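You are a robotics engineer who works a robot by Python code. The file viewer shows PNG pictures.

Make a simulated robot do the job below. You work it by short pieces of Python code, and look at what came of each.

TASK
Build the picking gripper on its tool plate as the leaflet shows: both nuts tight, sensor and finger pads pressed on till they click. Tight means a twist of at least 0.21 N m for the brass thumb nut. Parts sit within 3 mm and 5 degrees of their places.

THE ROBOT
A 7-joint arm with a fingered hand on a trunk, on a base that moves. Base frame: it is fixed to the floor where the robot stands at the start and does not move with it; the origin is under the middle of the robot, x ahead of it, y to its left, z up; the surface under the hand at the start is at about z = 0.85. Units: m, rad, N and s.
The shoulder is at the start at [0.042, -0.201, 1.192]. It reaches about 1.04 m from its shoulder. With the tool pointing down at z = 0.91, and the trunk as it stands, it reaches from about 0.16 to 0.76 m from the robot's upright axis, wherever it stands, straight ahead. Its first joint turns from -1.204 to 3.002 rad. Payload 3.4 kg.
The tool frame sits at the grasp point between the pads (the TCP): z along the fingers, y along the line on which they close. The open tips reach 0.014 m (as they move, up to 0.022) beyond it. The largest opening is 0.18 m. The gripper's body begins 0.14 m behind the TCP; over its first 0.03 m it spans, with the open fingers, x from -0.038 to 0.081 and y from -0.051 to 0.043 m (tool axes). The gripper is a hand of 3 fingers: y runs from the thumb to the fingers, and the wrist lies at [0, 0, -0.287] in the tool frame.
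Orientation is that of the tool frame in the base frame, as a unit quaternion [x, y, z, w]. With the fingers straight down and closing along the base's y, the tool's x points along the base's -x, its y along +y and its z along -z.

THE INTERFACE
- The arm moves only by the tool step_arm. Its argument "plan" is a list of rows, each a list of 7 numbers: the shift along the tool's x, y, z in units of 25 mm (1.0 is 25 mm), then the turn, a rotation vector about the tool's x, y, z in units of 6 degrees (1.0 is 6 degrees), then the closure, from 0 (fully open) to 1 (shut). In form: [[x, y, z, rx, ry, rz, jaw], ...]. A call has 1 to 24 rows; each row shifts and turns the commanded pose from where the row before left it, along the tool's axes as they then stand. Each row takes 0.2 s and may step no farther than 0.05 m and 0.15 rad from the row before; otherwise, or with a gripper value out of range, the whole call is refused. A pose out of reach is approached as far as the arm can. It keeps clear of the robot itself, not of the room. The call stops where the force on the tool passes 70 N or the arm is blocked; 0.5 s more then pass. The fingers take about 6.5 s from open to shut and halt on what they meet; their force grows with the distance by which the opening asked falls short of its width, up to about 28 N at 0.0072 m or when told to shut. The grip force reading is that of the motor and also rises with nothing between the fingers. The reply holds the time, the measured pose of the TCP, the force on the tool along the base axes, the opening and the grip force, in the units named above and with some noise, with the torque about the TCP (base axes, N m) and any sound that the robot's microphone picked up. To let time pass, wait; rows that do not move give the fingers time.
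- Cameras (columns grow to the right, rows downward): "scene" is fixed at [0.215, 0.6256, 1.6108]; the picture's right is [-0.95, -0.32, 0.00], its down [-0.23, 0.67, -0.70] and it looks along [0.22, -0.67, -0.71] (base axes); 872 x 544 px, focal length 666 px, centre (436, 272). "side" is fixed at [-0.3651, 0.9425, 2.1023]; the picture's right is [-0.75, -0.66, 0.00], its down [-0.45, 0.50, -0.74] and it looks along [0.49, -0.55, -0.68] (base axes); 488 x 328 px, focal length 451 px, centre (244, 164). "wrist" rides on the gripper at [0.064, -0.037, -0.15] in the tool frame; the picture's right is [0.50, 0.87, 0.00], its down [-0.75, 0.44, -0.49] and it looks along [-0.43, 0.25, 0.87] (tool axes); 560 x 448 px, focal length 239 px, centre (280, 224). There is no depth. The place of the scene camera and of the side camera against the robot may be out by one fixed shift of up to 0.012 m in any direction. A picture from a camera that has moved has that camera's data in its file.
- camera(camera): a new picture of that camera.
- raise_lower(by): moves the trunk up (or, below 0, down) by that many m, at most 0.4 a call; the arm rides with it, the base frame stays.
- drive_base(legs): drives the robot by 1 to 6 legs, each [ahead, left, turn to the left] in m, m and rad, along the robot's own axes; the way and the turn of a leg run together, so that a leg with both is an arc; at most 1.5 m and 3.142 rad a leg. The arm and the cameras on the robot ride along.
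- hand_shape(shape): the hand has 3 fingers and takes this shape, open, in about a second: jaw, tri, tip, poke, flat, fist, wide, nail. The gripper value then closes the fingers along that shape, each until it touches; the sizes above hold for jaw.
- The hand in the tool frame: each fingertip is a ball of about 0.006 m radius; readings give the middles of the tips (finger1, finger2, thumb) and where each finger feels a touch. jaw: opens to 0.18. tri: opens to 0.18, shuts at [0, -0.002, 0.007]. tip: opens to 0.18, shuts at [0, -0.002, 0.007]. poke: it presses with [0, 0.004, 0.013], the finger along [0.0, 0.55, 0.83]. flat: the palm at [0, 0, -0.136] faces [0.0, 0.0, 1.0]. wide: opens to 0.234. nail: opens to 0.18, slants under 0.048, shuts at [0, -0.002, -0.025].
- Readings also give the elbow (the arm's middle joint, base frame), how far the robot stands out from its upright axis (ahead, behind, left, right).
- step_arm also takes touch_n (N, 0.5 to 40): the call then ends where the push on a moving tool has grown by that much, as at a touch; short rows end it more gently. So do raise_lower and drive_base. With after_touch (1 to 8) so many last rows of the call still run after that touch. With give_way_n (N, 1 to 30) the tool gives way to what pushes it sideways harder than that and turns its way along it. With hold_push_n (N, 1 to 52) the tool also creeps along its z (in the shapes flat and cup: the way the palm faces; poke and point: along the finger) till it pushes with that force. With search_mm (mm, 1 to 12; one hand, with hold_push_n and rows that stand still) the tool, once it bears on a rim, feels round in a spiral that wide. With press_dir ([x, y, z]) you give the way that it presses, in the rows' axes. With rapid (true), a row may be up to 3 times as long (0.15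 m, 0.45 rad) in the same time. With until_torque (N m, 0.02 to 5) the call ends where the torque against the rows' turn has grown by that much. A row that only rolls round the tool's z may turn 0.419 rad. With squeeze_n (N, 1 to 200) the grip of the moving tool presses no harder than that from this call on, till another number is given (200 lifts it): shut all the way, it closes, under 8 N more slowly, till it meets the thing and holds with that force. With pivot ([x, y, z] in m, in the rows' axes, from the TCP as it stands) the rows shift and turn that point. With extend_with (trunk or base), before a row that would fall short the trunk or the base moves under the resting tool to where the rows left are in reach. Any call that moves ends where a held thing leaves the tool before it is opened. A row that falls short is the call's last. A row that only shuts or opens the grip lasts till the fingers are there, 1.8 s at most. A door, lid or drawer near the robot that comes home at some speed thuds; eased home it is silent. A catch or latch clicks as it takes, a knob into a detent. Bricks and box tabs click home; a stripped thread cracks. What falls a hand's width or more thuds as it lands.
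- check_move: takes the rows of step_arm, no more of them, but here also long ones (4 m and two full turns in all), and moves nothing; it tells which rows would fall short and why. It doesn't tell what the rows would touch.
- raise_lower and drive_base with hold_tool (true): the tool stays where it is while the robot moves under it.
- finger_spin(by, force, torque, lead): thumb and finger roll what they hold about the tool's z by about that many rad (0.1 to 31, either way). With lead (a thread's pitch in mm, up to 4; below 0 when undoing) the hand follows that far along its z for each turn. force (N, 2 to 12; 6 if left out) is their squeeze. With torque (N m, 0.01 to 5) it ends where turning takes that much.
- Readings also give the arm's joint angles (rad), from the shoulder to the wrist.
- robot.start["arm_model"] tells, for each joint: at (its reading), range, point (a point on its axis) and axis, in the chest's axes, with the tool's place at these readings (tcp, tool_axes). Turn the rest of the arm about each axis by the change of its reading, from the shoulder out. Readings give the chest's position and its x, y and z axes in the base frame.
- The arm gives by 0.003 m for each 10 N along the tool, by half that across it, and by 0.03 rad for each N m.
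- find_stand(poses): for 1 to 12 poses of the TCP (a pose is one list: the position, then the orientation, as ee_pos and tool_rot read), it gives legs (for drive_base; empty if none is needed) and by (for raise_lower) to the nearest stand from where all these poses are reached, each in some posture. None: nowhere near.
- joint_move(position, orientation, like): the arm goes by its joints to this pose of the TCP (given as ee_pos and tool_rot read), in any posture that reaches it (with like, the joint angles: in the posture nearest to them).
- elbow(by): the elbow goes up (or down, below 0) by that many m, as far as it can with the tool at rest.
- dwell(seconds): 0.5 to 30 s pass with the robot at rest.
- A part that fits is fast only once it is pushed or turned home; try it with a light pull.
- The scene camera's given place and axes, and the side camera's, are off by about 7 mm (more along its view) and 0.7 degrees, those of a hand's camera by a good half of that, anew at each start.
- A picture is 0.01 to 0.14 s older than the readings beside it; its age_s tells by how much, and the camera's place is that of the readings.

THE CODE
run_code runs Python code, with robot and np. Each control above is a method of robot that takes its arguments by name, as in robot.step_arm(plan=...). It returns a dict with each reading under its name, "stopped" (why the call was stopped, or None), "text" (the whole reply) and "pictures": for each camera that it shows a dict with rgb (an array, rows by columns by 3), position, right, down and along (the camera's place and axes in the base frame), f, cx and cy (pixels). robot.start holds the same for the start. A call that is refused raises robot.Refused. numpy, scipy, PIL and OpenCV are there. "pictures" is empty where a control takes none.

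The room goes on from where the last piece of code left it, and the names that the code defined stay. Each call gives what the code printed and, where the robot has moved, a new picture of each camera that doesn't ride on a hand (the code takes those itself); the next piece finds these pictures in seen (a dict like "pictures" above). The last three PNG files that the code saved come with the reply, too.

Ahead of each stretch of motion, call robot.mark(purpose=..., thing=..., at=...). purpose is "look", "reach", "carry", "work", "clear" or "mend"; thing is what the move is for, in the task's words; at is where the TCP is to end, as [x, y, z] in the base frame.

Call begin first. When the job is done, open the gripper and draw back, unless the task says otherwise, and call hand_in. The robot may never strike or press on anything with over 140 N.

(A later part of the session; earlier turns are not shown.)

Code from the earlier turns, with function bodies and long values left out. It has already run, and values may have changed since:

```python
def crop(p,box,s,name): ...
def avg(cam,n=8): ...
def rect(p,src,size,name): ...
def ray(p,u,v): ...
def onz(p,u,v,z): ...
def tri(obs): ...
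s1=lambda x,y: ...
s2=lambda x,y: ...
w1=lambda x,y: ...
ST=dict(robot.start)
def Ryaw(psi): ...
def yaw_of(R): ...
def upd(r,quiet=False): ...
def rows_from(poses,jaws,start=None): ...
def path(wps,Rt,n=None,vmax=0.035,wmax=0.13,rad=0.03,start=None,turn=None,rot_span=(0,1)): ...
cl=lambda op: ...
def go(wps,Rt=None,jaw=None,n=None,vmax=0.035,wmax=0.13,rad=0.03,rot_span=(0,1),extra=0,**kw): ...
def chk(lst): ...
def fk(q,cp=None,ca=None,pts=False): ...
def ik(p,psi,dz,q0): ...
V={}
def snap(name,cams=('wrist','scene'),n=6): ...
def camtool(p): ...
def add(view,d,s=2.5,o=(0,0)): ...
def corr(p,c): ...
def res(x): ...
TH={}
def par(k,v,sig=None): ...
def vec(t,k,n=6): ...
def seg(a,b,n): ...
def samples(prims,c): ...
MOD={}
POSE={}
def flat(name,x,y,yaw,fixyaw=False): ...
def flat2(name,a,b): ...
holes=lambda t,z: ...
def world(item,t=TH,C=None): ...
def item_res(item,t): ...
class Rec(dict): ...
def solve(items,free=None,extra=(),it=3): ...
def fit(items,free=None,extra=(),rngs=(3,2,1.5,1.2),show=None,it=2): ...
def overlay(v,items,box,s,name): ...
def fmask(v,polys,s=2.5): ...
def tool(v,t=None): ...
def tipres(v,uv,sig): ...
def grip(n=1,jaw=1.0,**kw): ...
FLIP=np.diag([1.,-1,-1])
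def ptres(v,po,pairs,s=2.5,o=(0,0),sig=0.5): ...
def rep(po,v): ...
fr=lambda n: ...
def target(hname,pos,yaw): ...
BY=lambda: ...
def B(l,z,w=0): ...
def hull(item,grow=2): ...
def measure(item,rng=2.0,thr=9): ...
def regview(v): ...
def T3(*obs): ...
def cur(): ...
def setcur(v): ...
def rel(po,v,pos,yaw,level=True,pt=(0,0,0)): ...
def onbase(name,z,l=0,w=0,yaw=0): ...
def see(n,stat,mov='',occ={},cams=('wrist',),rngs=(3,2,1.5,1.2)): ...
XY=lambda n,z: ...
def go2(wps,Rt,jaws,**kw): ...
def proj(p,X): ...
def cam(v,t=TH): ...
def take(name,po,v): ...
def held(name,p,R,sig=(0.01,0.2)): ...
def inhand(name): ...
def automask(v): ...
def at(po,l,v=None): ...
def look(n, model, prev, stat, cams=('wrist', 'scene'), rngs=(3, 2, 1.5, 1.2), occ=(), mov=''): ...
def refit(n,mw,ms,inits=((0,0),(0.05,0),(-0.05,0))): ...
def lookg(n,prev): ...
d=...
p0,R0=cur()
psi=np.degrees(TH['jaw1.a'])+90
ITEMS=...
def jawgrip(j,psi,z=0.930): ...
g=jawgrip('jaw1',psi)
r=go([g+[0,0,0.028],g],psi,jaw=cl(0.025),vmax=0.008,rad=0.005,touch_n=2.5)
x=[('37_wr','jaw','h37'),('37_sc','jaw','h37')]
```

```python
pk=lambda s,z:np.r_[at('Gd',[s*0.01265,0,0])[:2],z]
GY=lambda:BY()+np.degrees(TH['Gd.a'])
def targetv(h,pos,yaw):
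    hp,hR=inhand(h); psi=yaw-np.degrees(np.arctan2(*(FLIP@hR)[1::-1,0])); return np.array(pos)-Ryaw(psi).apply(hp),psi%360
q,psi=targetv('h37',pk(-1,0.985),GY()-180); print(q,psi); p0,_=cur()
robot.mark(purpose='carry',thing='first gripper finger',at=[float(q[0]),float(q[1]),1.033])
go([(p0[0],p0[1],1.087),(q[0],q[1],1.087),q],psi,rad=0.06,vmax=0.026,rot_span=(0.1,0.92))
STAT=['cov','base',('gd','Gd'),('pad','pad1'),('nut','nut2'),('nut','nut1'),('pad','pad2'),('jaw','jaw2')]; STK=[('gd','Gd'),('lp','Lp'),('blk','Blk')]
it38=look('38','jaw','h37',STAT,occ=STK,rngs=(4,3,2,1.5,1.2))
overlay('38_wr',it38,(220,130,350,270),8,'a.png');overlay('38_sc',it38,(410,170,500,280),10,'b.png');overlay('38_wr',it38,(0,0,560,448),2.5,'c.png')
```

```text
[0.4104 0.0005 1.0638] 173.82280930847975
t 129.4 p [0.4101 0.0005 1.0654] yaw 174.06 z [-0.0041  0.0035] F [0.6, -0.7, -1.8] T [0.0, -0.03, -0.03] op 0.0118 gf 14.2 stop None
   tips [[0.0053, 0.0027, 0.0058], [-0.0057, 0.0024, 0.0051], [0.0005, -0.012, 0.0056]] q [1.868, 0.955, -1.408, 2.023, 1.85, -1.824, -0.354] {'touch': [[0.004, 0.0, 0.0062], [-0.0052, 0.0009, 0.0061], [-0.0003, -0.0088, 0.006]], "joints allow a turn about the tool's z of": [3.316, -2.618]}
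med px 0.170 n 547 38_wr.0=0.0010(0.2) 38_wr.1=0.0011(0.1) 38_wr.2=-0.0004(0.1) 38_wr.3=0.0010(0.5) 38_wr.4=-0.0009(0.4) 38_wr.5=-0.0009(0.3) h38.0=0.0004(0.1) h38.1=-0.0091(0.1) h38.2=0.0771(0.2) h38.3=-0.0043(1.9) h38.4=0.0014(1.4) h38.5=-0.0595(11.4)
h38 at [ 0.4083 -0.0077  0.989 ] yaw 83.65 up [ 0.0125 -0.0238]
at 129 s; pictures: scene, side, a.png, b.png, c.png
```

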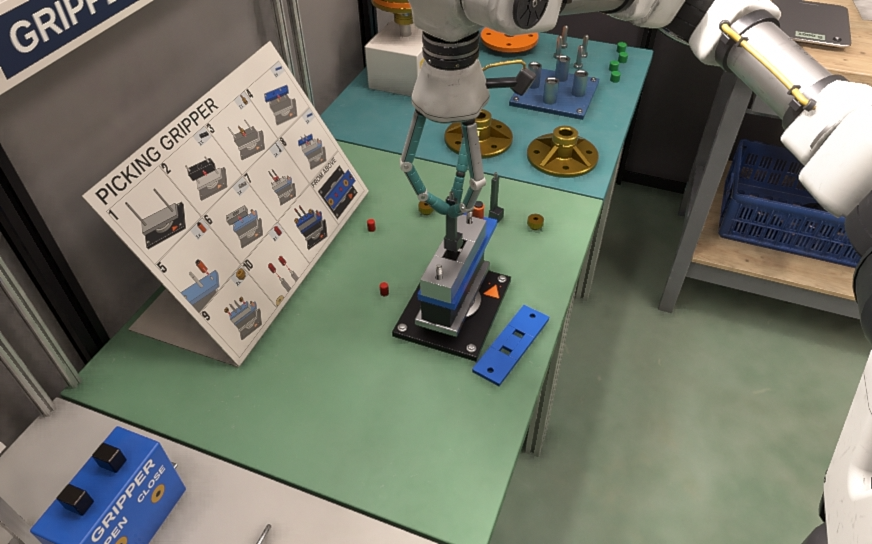

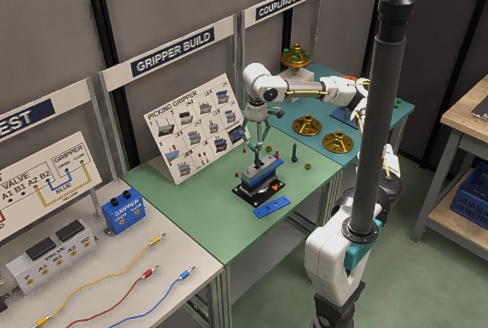

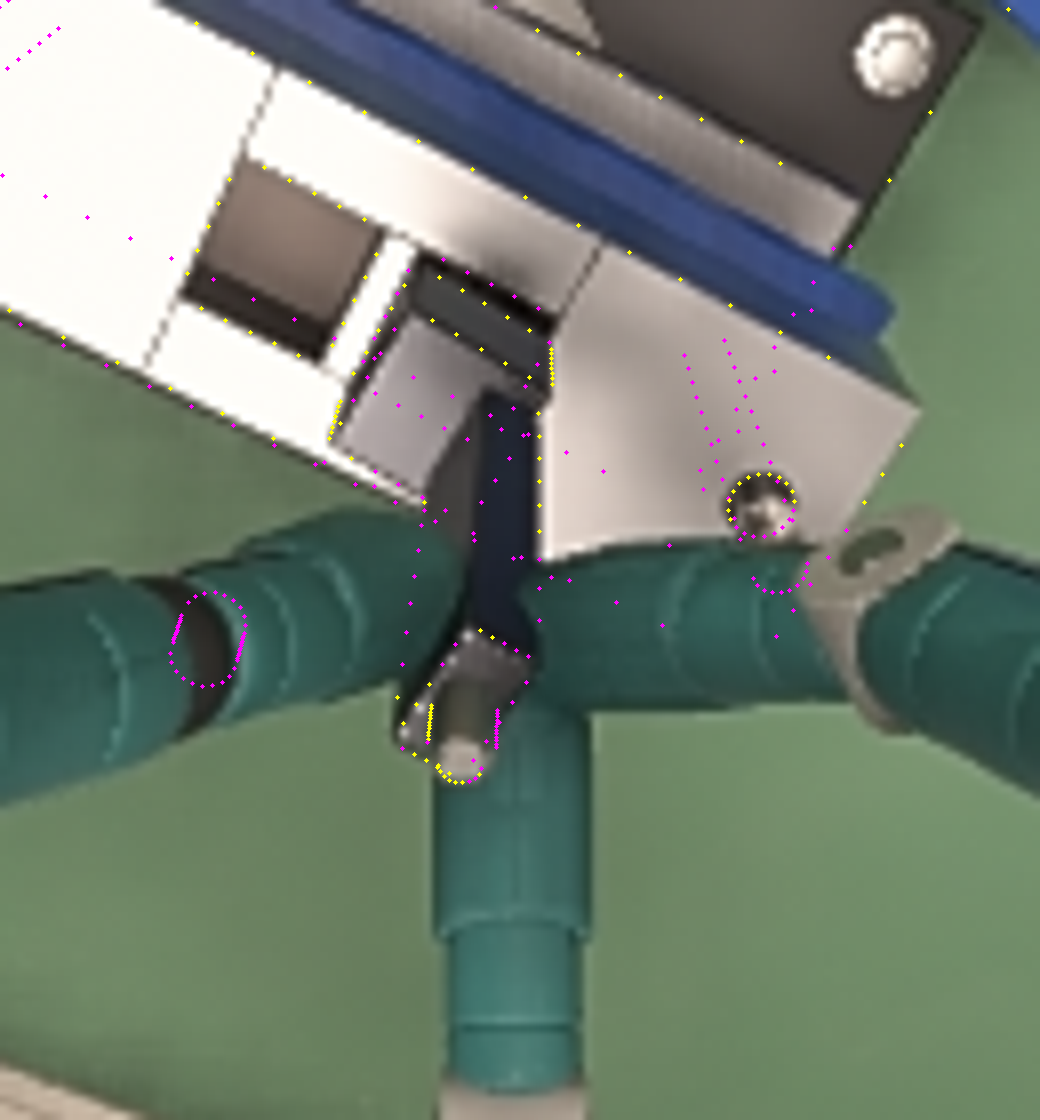

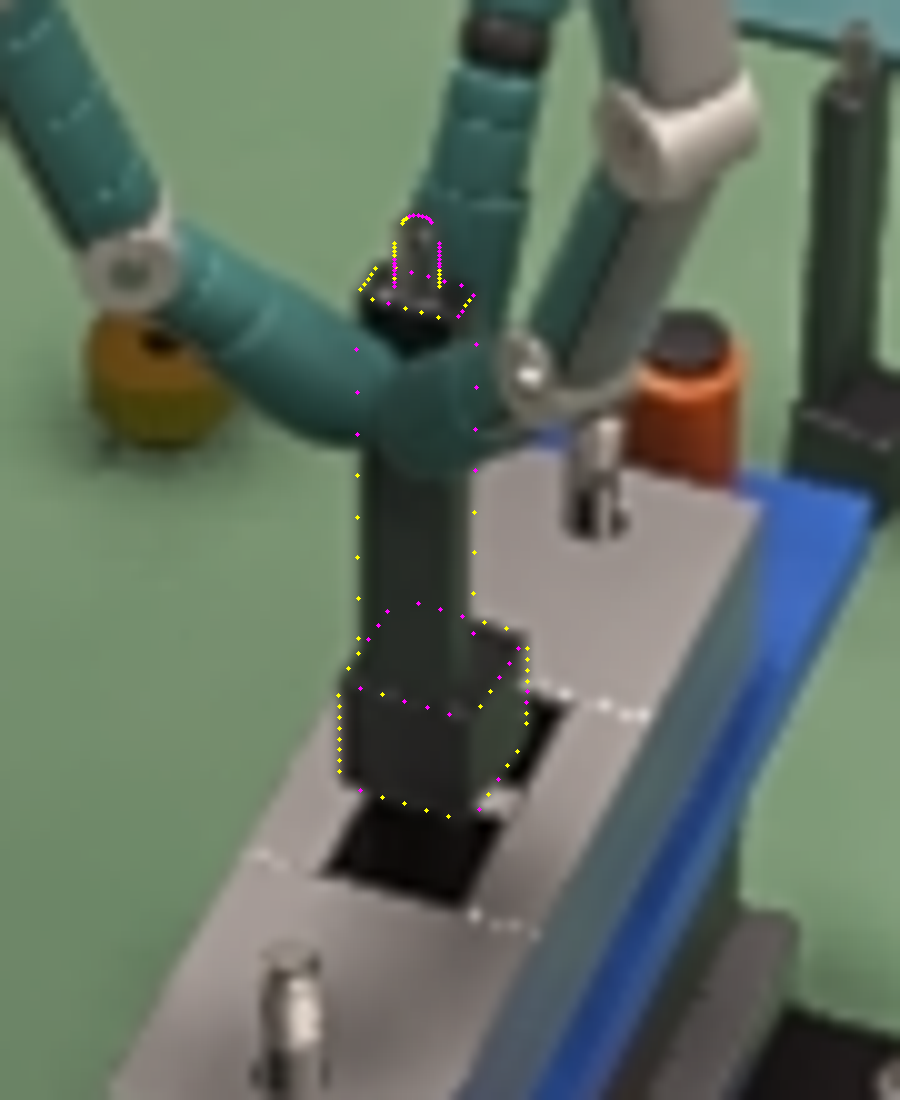

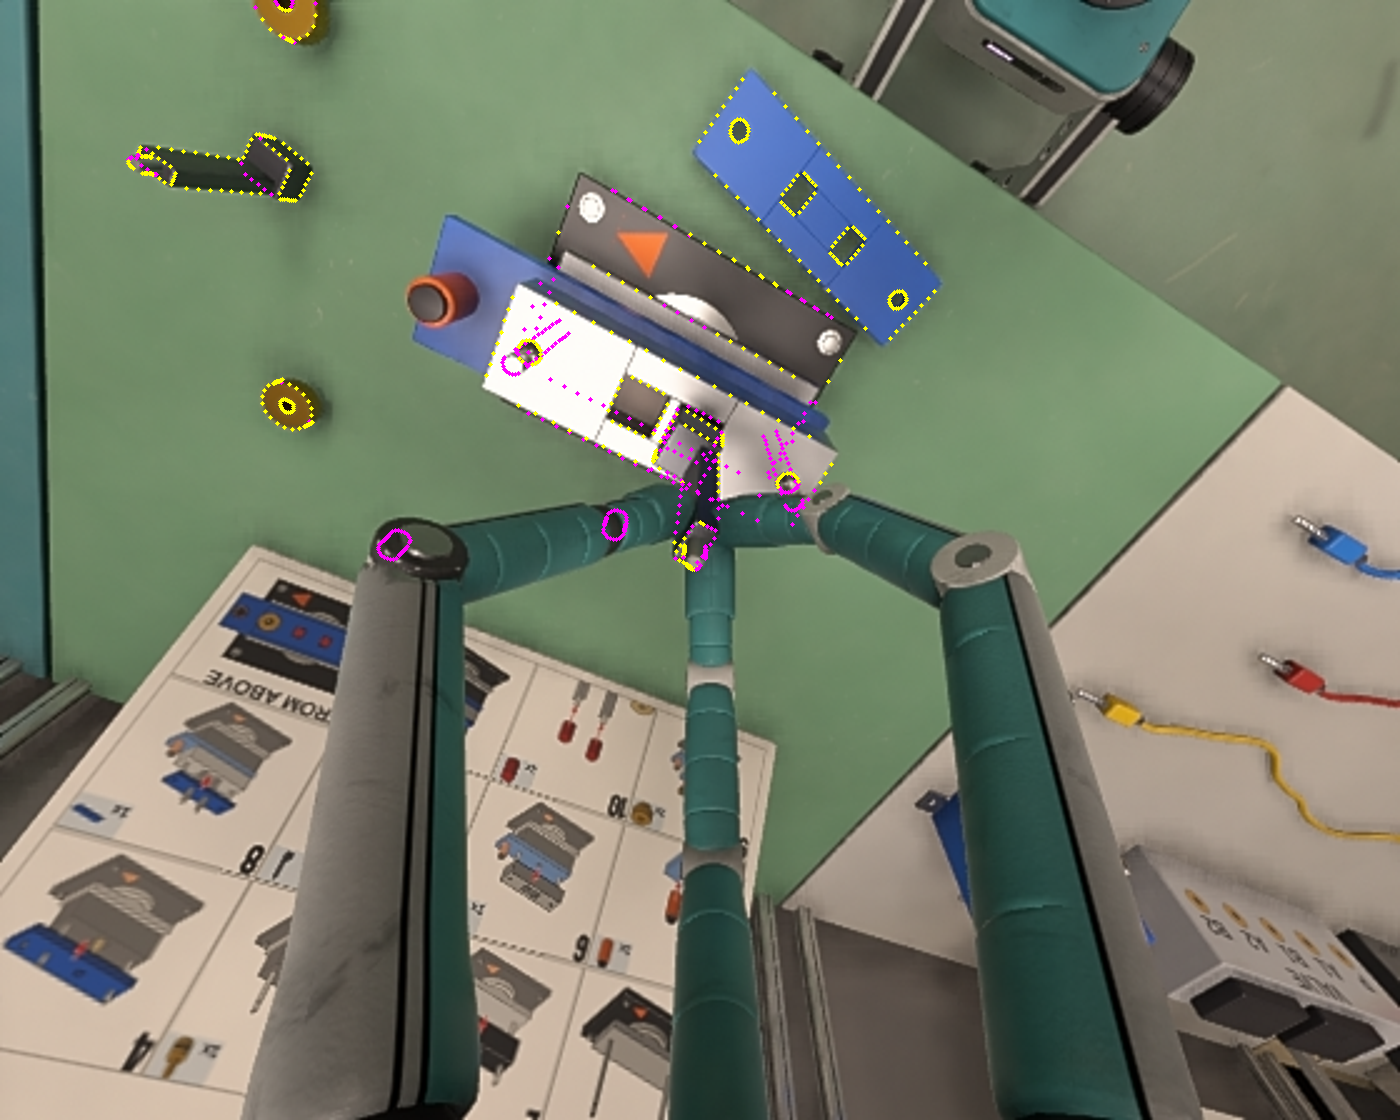

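```python
x=[('36_sc','gdH','Gd')]
fit(it38+x,fr('38_wr h38 Gd'),rngs=(1.5,1.2)); ITEMS+=it38[2:]+x
def putjaw(n0,s,yaw):
    a,b,c=[str(n0+i) for i in range(3)]
    q,Q=rel('h'+a,a+'_wr',pk(s,0.978),yaw)
    go([q],Q,vmax=0.005,wmax=0.04,n=3)
    it=look(b,'jaw','h'+a,STAT,occ=STK,rngs=(1.5,1.2,1.2)); p,R=POSE['h'+b](TH,b+'_wr'); print('want',pk(s,0.978),yaw)
    if np.abs((p-pk(s,0))[:2]).max()<0.002:
        q,Q=rel('h'+b,b+'_wr',pk(s,0.9765),yaw)
        go([q,q-[0,0,0.026]],Q,vmax=0.004,rad=0.0005,touch_n=3,rot_span=(0,0.1))
        it=look(c,'jawU','h'+b,STAT,occ=STK,rngs=(2,1.5,1.2)); b=c
    overlay(b+'_wr',it,(220,130,350,270),8,'a.png');overlay(b+'_sc',it,(410,180,500,290),10,'b.png')
MOD['jawU']=lambda t:[('box',t['j_x0'],t['j_a'],-t['j_w'],t['j_w'],t['j_h'],t['j_H'],'tvs')]+MOD['jaw'](t)[2:]
putjaw(38,-1,GY()-180)
```

```text
med px 0.180 n 691 Gd.a=-0.0047(1.1) Gd.l=-0.0002(0.1) Gd.w=-0.0002(0.1) Gd.z=0.0942(0.2) h38.0=0.0003(0.1) h38.1=-0.0091(0.1) h38.2=0.0774(0.2) h38.3=-0.0035(1.9) h38.4=0.0018(1.4) h38.5=-0.0579(11.5)
t 130.8 p [0.4097 0.0036 1.0546] yaw 177.04 z [ 0.0118 -0.0231] F [0.4, -0.1, -1.6] T [0.03, 0.01, -0.02] op 0.0116 gf 13.6 stop None
   tips [[0.0053, 0.0027, 0.0058], [-0.0057, 0.0024, 0.0051], [0.0005, -0.012, 0.0056]] q [1.85, 0.948, -1.419, 2.054, 1.812, -1.815, -0.38] {'touch': [[0.0035, -0.0001, 0.0068], [-0.0046, 0.0, 0.0064], [-0.0008, -0.0074, 0.0061]], "joints allow a turn about the tool's z of": [3.491, -2.618]}
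med px 0.165 n 494 39_wr.0=0.0008(0.2) 39_wr.1=0.0001(0.1) 39_wr.2=0.0005(0.1) 39_wr.3=-0.0010(0.5) 39_wr.4=0.0006(0.4) 39_wr.5=0.0000(0.3) h39.0=0.0001(0.1) h39.1=-0.0091(0.1) h39.2=0.0776(0.3) h39.3=-0.0010(2.1) h39.4=0.0015(1.7) h39.5=-0.0271(11.7)
h39 at [ 0.4104 -0.0064  0.9773] yaw 85.17 up [-0.0021  0.0027]
want [ 0.4101 -0.0061  0.978 ] 86.79504067563522
t 133.4 p [0.4092 0.0034 1.0315] yaw 178.44 z [ 0.0079 -0.0206] F [-0.1, 0.4, -1.1] T [0.03, 0.0, 0.01] op 0.0118 gf 13.7 stop stopped in row 11: the force on the tool changed by as much as was asked; the commanded pose now lies on the row's line, as far along as the tool got
   tips [[0.0053, 0.0027, 0.0058], [-0.0057, 0.0024, 0.0051], [0.0005, -0.012, 0.0056]] q [1.808, 0.96, -1.429, 2.077, 1.775, -1.785, -0.403] {'touch': [[0.0033, 0.0004, 0.0072], [-0.0043, 0.0008, 0.0059], [0.0, -0.0088, 0.0059]], "joints allow a turn about the tool's z of": [3.491, -2.618], 'stopped in row 11': "the force on the tool changed by as much as was asked; the commanded pose now lies on the row's line, as far along as the tool got"}
med px 0.172 n 466 40_wr.0=0.0007(0.1) 40_wr.1=0.0010(0.1) 40_wr.2=-0.0001(0.1) 40_wr.3=-0.0002(0.5) 40_wr.4=-0.0001(0.4) 40_wr.5=0.0006(0.2) h40.0=0.0005(0.4) h40.1=-0.0096(0.4) h40.2=0.0778(0.2) h40.3=0.0065(4.4) h40.4=0.0062(5.1) h40.5=0.0336(33.5)
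h40 at [ 0.4096 -0.0068  0.9542] yaw 88.47 up [0.0077 0.0067]
at 133 s; pictures: scene, side, a.png, b.png
```

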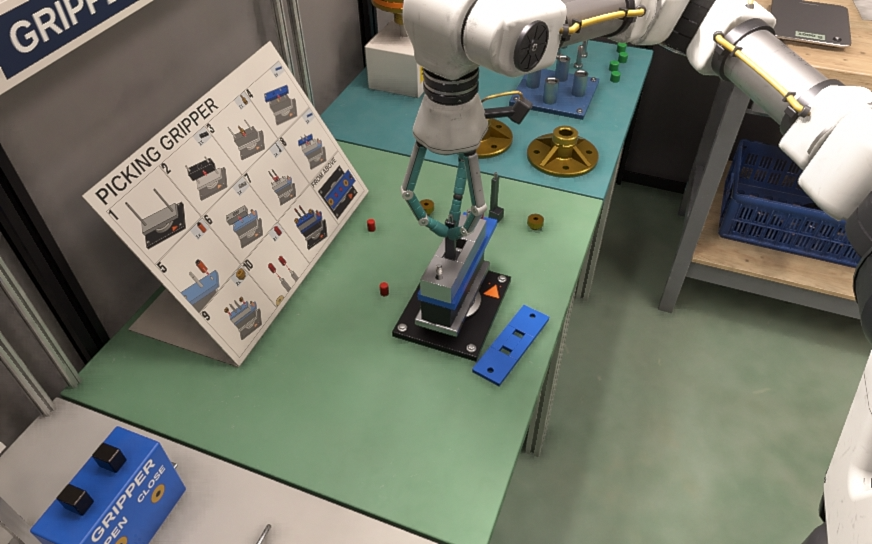

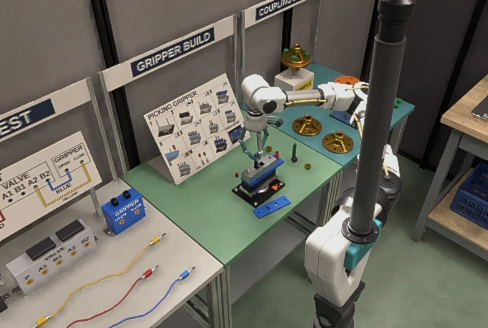

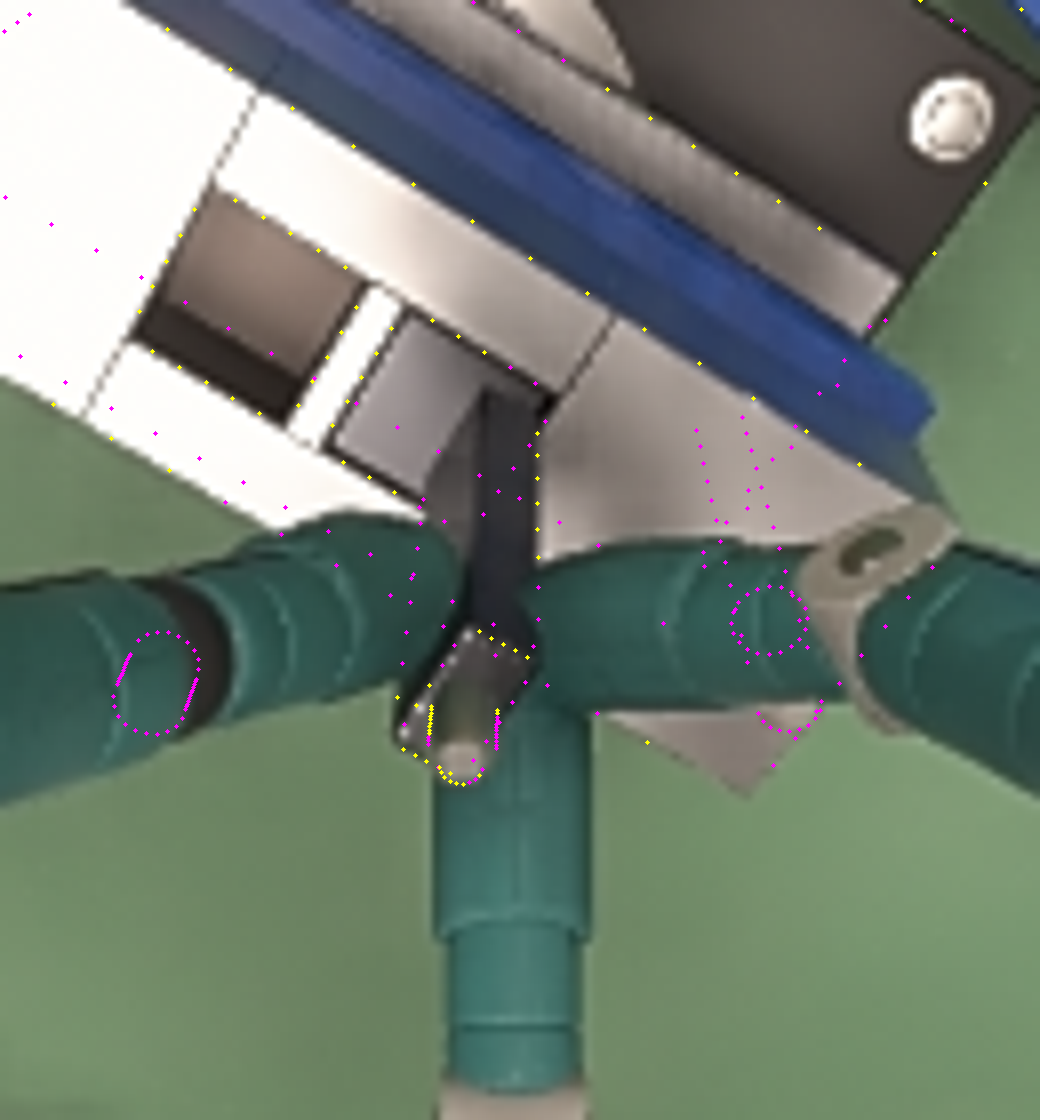

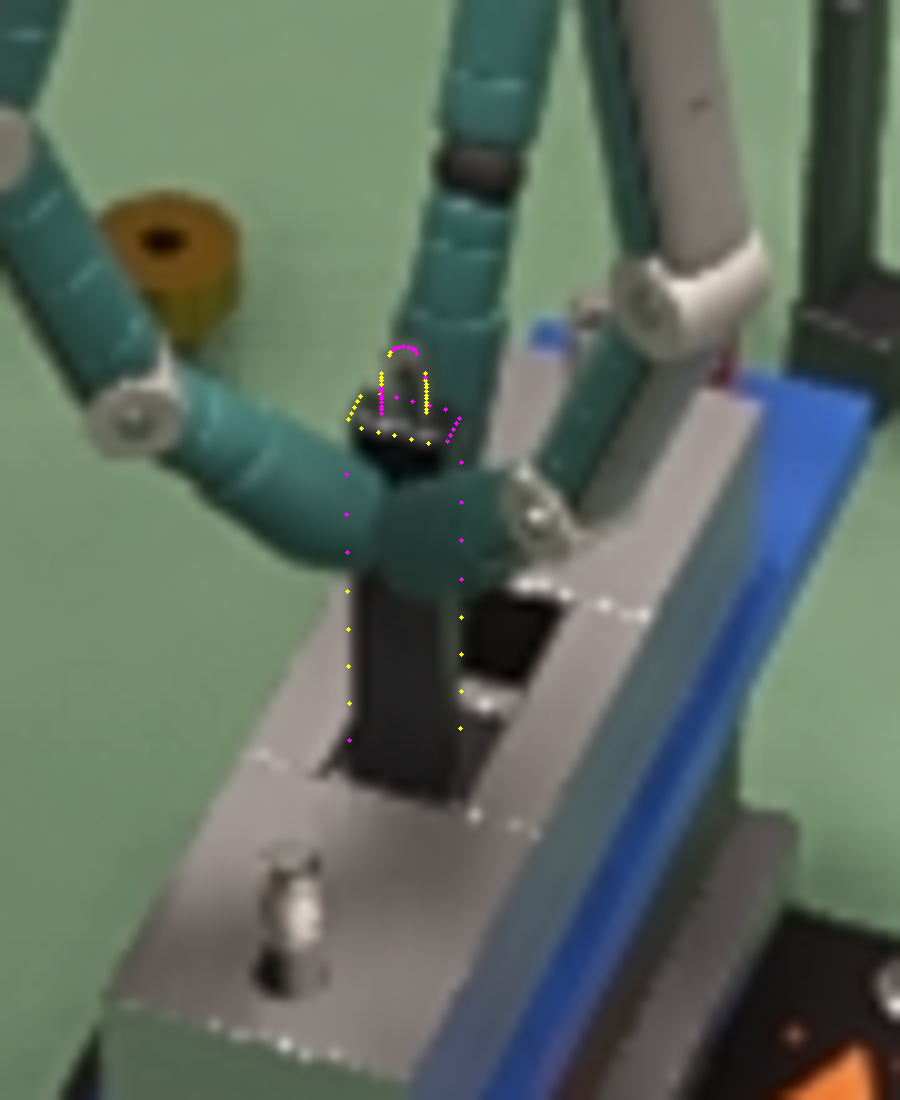

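```python
setcur('40_wr'); p0,R0=cur()
robot.mark(purpose='clear',thing='first gripper finger',at=[float(p0[0]),float(p0[1]),1.085])
grip(1,cl(0.03))
psi=np.degrees(TH['jaw2.a'])+270; g=jawgrip('jaw2',psi); print(g,psi)
robot.mark(purpose='reach',thing='second gripper finger',at=g.tolist())
if ST['opening']>0.026:
    go([(p0[0],p0[1]-0.002,1.095),(g[0],g[1]+0.03,1.07),(g[0],g[1],1.01),(g[0],g[1],0.972)],psi,rad=0.03,rot_span=(0.18,0.92),vmax=0.03)
    it41=see('41',[('jaw','jaw2'),('nut','nut1'),('nut','nut2')],'',cams=('wrist','scene'))
    ITEMS+=it41
    overlay('41_wr',it41,(0,0,560,448),2.5,'a.png');crop(V['41_sc'],(380,170,530,350),6,'b.png')
```

```text
t 135.1 p [0.4101 0.0043 1.0312] yaw 178.41 z [ 0.0082 -0.0215] F [-0.5, -0.8, 0.3] T [-0.01, -0.05, 0.01] op 0.0296 gf 0.0 stop None
   tips [[0.0176, 0.0099, 0.0075], [-0.0177, 0.0101, 0.0064], [-0.0001, -0.0223, 0.0078]] q [1.808, 0.958, -1.429, 2.075, 1.773, -1.784, -0.403] {'mean force': [-0.37, 0.09, -0.1], "joints allow a turn about the tool's z of": [3.491, -2.618]}
[ 0.4068 -0.2418  0.93  ] 253.296986653531
t 139.0 p [ 0.4072 -0.2418  0.9718] yaw 253.60 z [-0.0002 -0.0046] F [-1.0, 0.2, -0.9] T [0.0, -0.01, -0.01] op 0.0293 gf 0.0 stop None
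   tips [[0.0176, 0.0099, 0.0075], [-0.0177, 0.0101, 0.0064], [-0.0001, -0.0223, 0.0078]] q [1.702, 1.326, -1.475, 1.859, 1.621, -1.721, -2.321] {"joints allow a turn about the tool's z of": [5.236, -0.524]}
med px 0.181 n 146 41_wr.0=-0.0006(0.2) 41_wr.1=0.0008(0.3) 41_wr.2=-0.0002(0.2) 41_wr.3=-0.0005(1.1) 41_wr.4=0.0017(0.9) 41_wr.5=-0.0010(0.7)
tool [ 0.4076 -0.2416  0.9726] 253.72566625470404
at 139 s; pictures: scene, side, a.png, b.png
```

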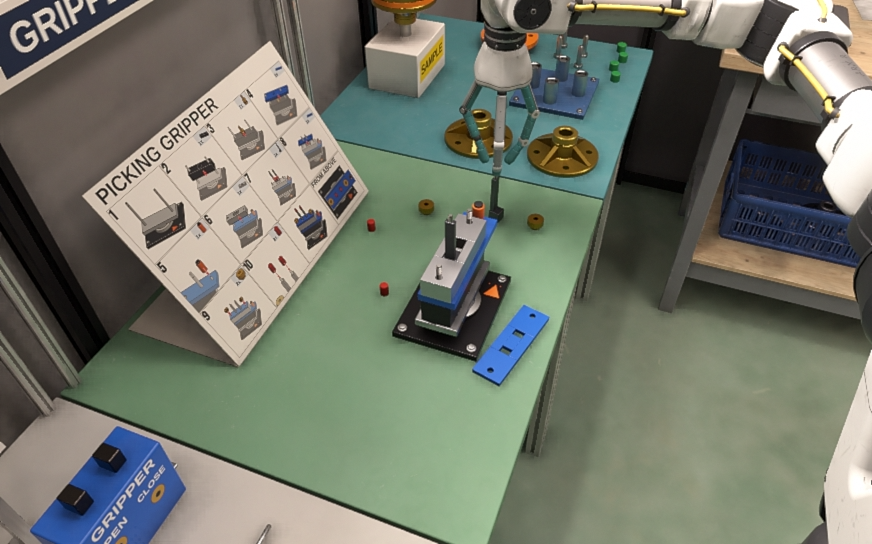

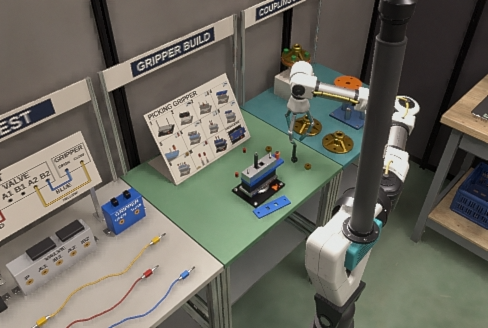

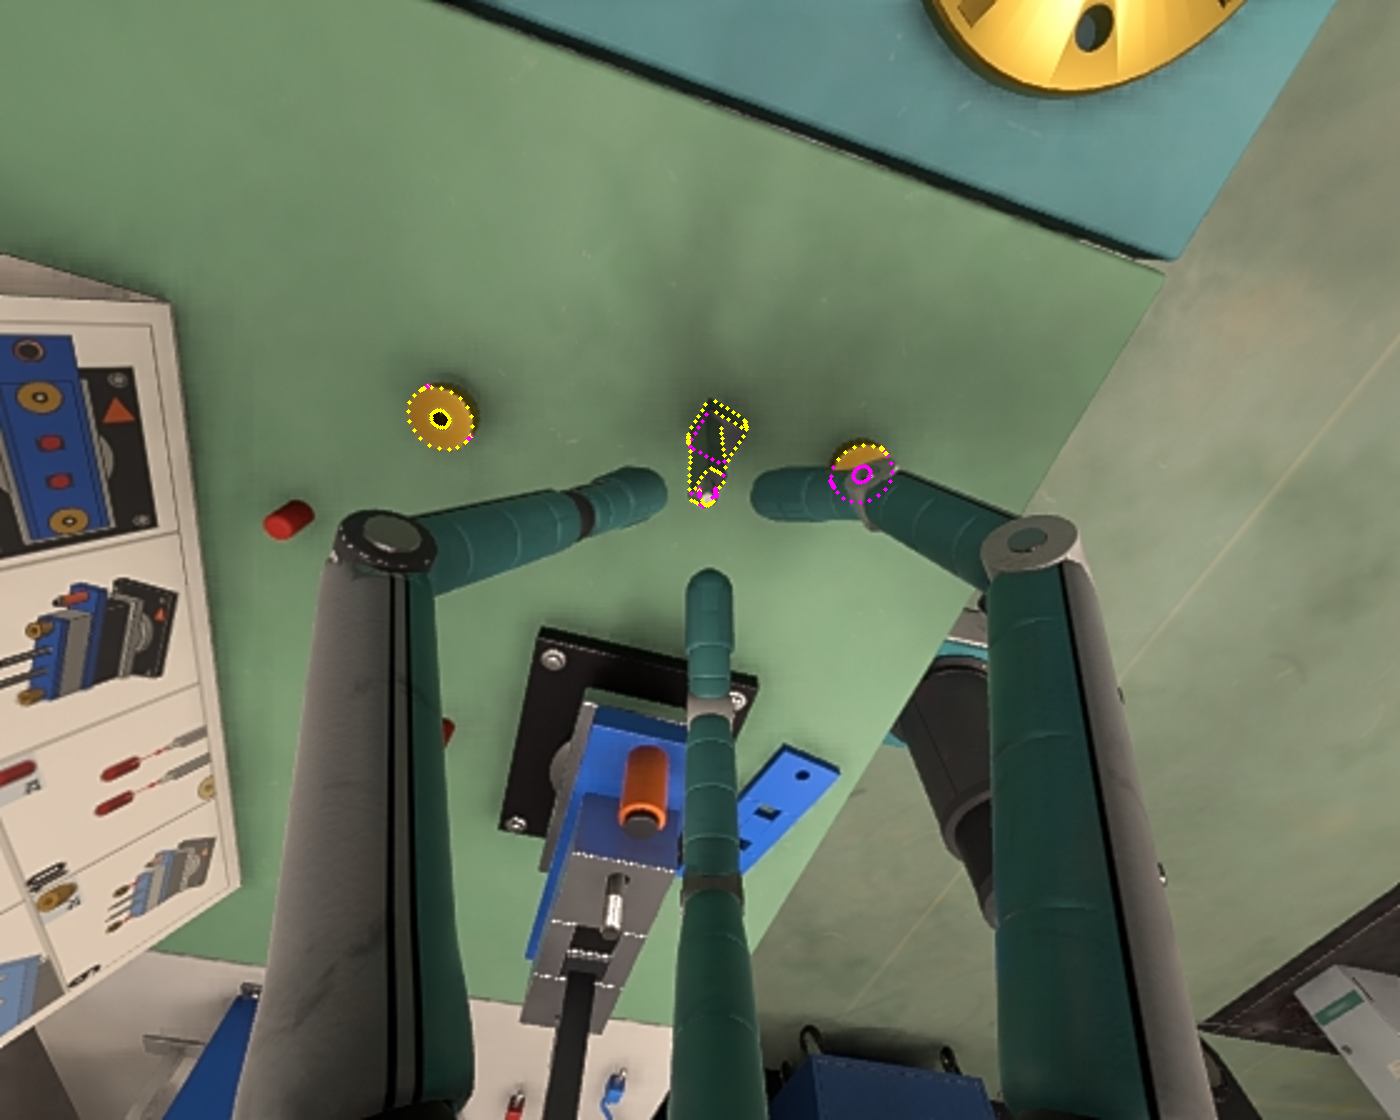

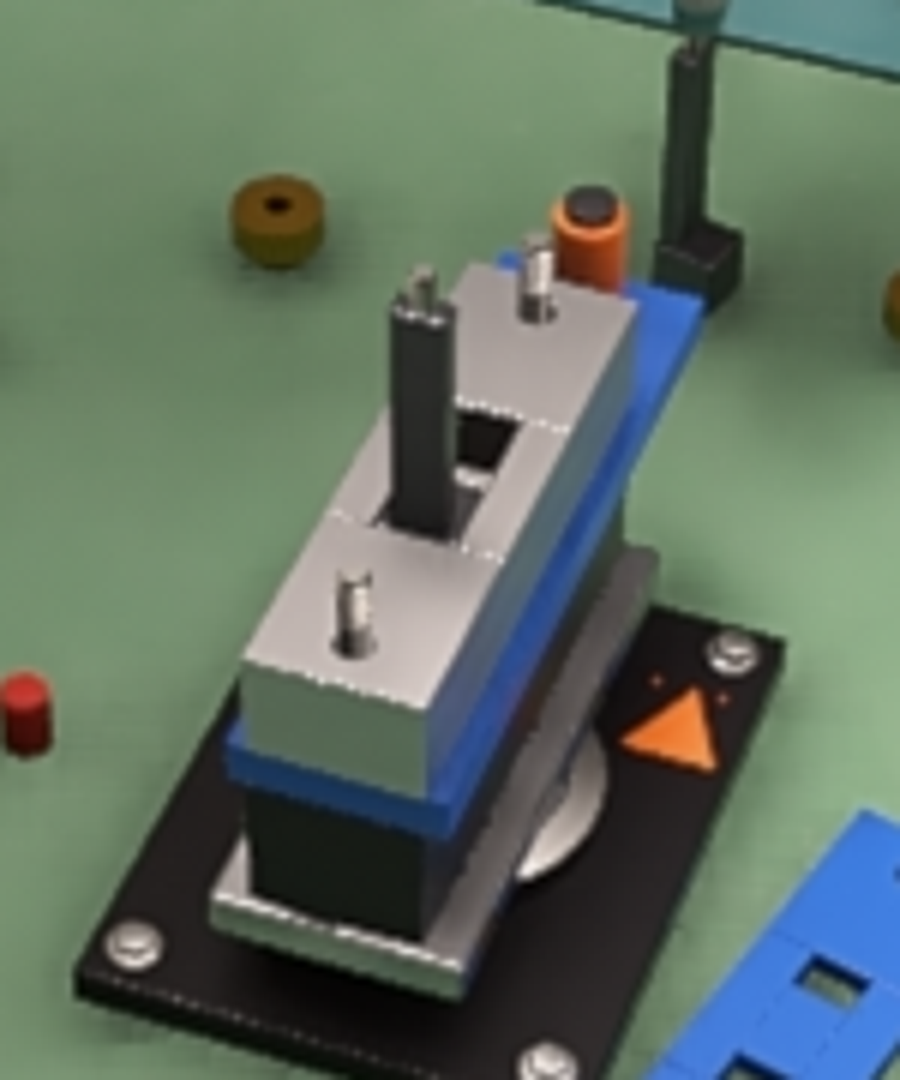

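```python
g=g+Ryaw(psi).apply([0,0.0006,0])
r=go([g+[0,0,0.028],g],psi,jaw=cl(0.025),vmax=0.008,rad=0.005,touch_n=2.5)
if not r['stopped']: grip(4,squeeze_n=14)
snap('42'); take('h42','jaw2','42_wr'); x=[('42_wr','jaw','h42'),('42_sc','jaw','h42')]
fit(x+[('42_wr','pad','pad2'),('42_wr','nut','nut1')],fr('h42 42_wr')); p,R=rep('h42','42_wr')
overlay('42_wr',x,(220,130,350,270),8,'c.png')
if all(t is not None for t in ST['touch']) and ST['grasp_force']>8 and np.linalg.norm(R[:2,2])<0.08:
    q,psi=targetv('h42',pk(1,0.986),GY()); print(q,psi); p0,_=cur()
    robot.mark(purpose='carry',thing='second gripper finger',at=[float(q[0]),float(q[1]),1.033])
    go([(p0[0],p0[1],1.097),(q[0],q[1],1.097),q],psi,rad=0.05,vmax=0.026,rot_span=(0.1,0.85))
    STAT=['cov','base',('gd','Gd'),('pad','pad1'),('nut','nut2'),('nut','nut1'),('pad','pad2')]
    it43=look('43','jaw','h42',STAT,occ=STK,rngs=(4,3,2,1.5,1.2))
    overlay('43_wr',it43,(220,130,350,270),8,'a.png');overlay('43_sc',it43,(410,160,500,270),10,'b.png')
```

```text
t 141.8 p [ 0.4064 -0.2418  0.9291] yaw 253.28 z [0.0033 0.0003] F [0.7, 0.6, 0.1] T [0.02, -0.04, -0.01] op 0.0251 gf 0.1 stop None
   tips [[0.0156, 0.0095, 0.0085], [-0.0157, 0.0089, 0.0073], [-0.0007, -0.0192, 0.0074]] q [1.625, 1.342, -1.497, 1.876, 1.578, -1.627, -2.316] {"joints allow a turn about the tool's z of": [5.236, -0.524]}
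t 143.6 p [ 0.4068 -0.2416  0.9289] yaw 253.29 z [ 0.0045 -0.0004] F [1.1, 0.2, -0.3] T [-0.01, 0.02, -0.02] op 0.0096 gf 14.1 stop None
   tips [[0.004, 0.0052, 0.0066], [-0.005, 0.0033, 0.0045], [0.0004, -0.0114, 0.0063]] q [1.625, 1.34, -1.497, 1.874, 1.578, -1.628, -2.318] {'mean force': [-0.29, 0.13, 0.13], 'touch': [[0.002, 0.0024, 0.0057], [-0.0035, 0.0012, 0.0062], [-0.0012, -0.0082, 0.0067]], "joints allow a turn about the tool's z of": [5.236, -0.524]}
med px 0.184 n 164 h42.0=-0.0031(0.2) h42.1=0.0044(0.2) h42.2=0.0781(0.4) h42.3=0.0103(6.8) h42.4=0.0247(11.3) h42.5=-0.2434(20.9)
h42 at [ 0.404  -0.2377  0.8508] yaw 329.38 up [ 0.0189 -0.0196]
[ 0.4064 -0.0362  1.0641] 190.6988380857738
t 147.7 p [ 0.4066 -0.0361  1.0654] yaw 190.58 z [-0.0051  0.0059] F [0.1, 1.0, -1.6] T [0.02, 0.02, -0.03] op 0.0091 gf 13.7 stop None
   tips [[0.0047, 0.0002, 0.0055], [-0.0086, 0.0042, 0.0062], [0.0001, -0.0092, 0.0049]] q [1.887, 1.028, -1.429, 2.019, 1.848, -1.829, -0.719] {'touch': [[0.0, -0.0018, 0.0054], [-0.0061, 0.0004, 0.0066], [-0.0023, -0.006, 0.0059]], "joints allow a turn about the tool's z of": [3.665, -2.269]}
med px 0.084 n 350 43_wr.0=-0.0005(0.2) 43_wr.1=0.0001(0.2) 43_wr.2=0.0003(0.2) 43_wr.3=-0.0013(0.7) 43_wr.4=-0.0006(0.5) 43_wr.5=-0.0016(0.3) h43.0=-0.0014(0.2) h43.1=0.0014(0.2) h43.2=0.0757(0.3) h43.3=-0.0857(3.0) h43.4=0.0121(3.4) h43.5=-0.2933(22.3)
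h43 at [ 0.4082 -0.0341  0.9897] yaw 249.81 up [ 0.0769 -0.065 ]
at 148 s; pictures: scene, side, c.png, a.png, b.png
```

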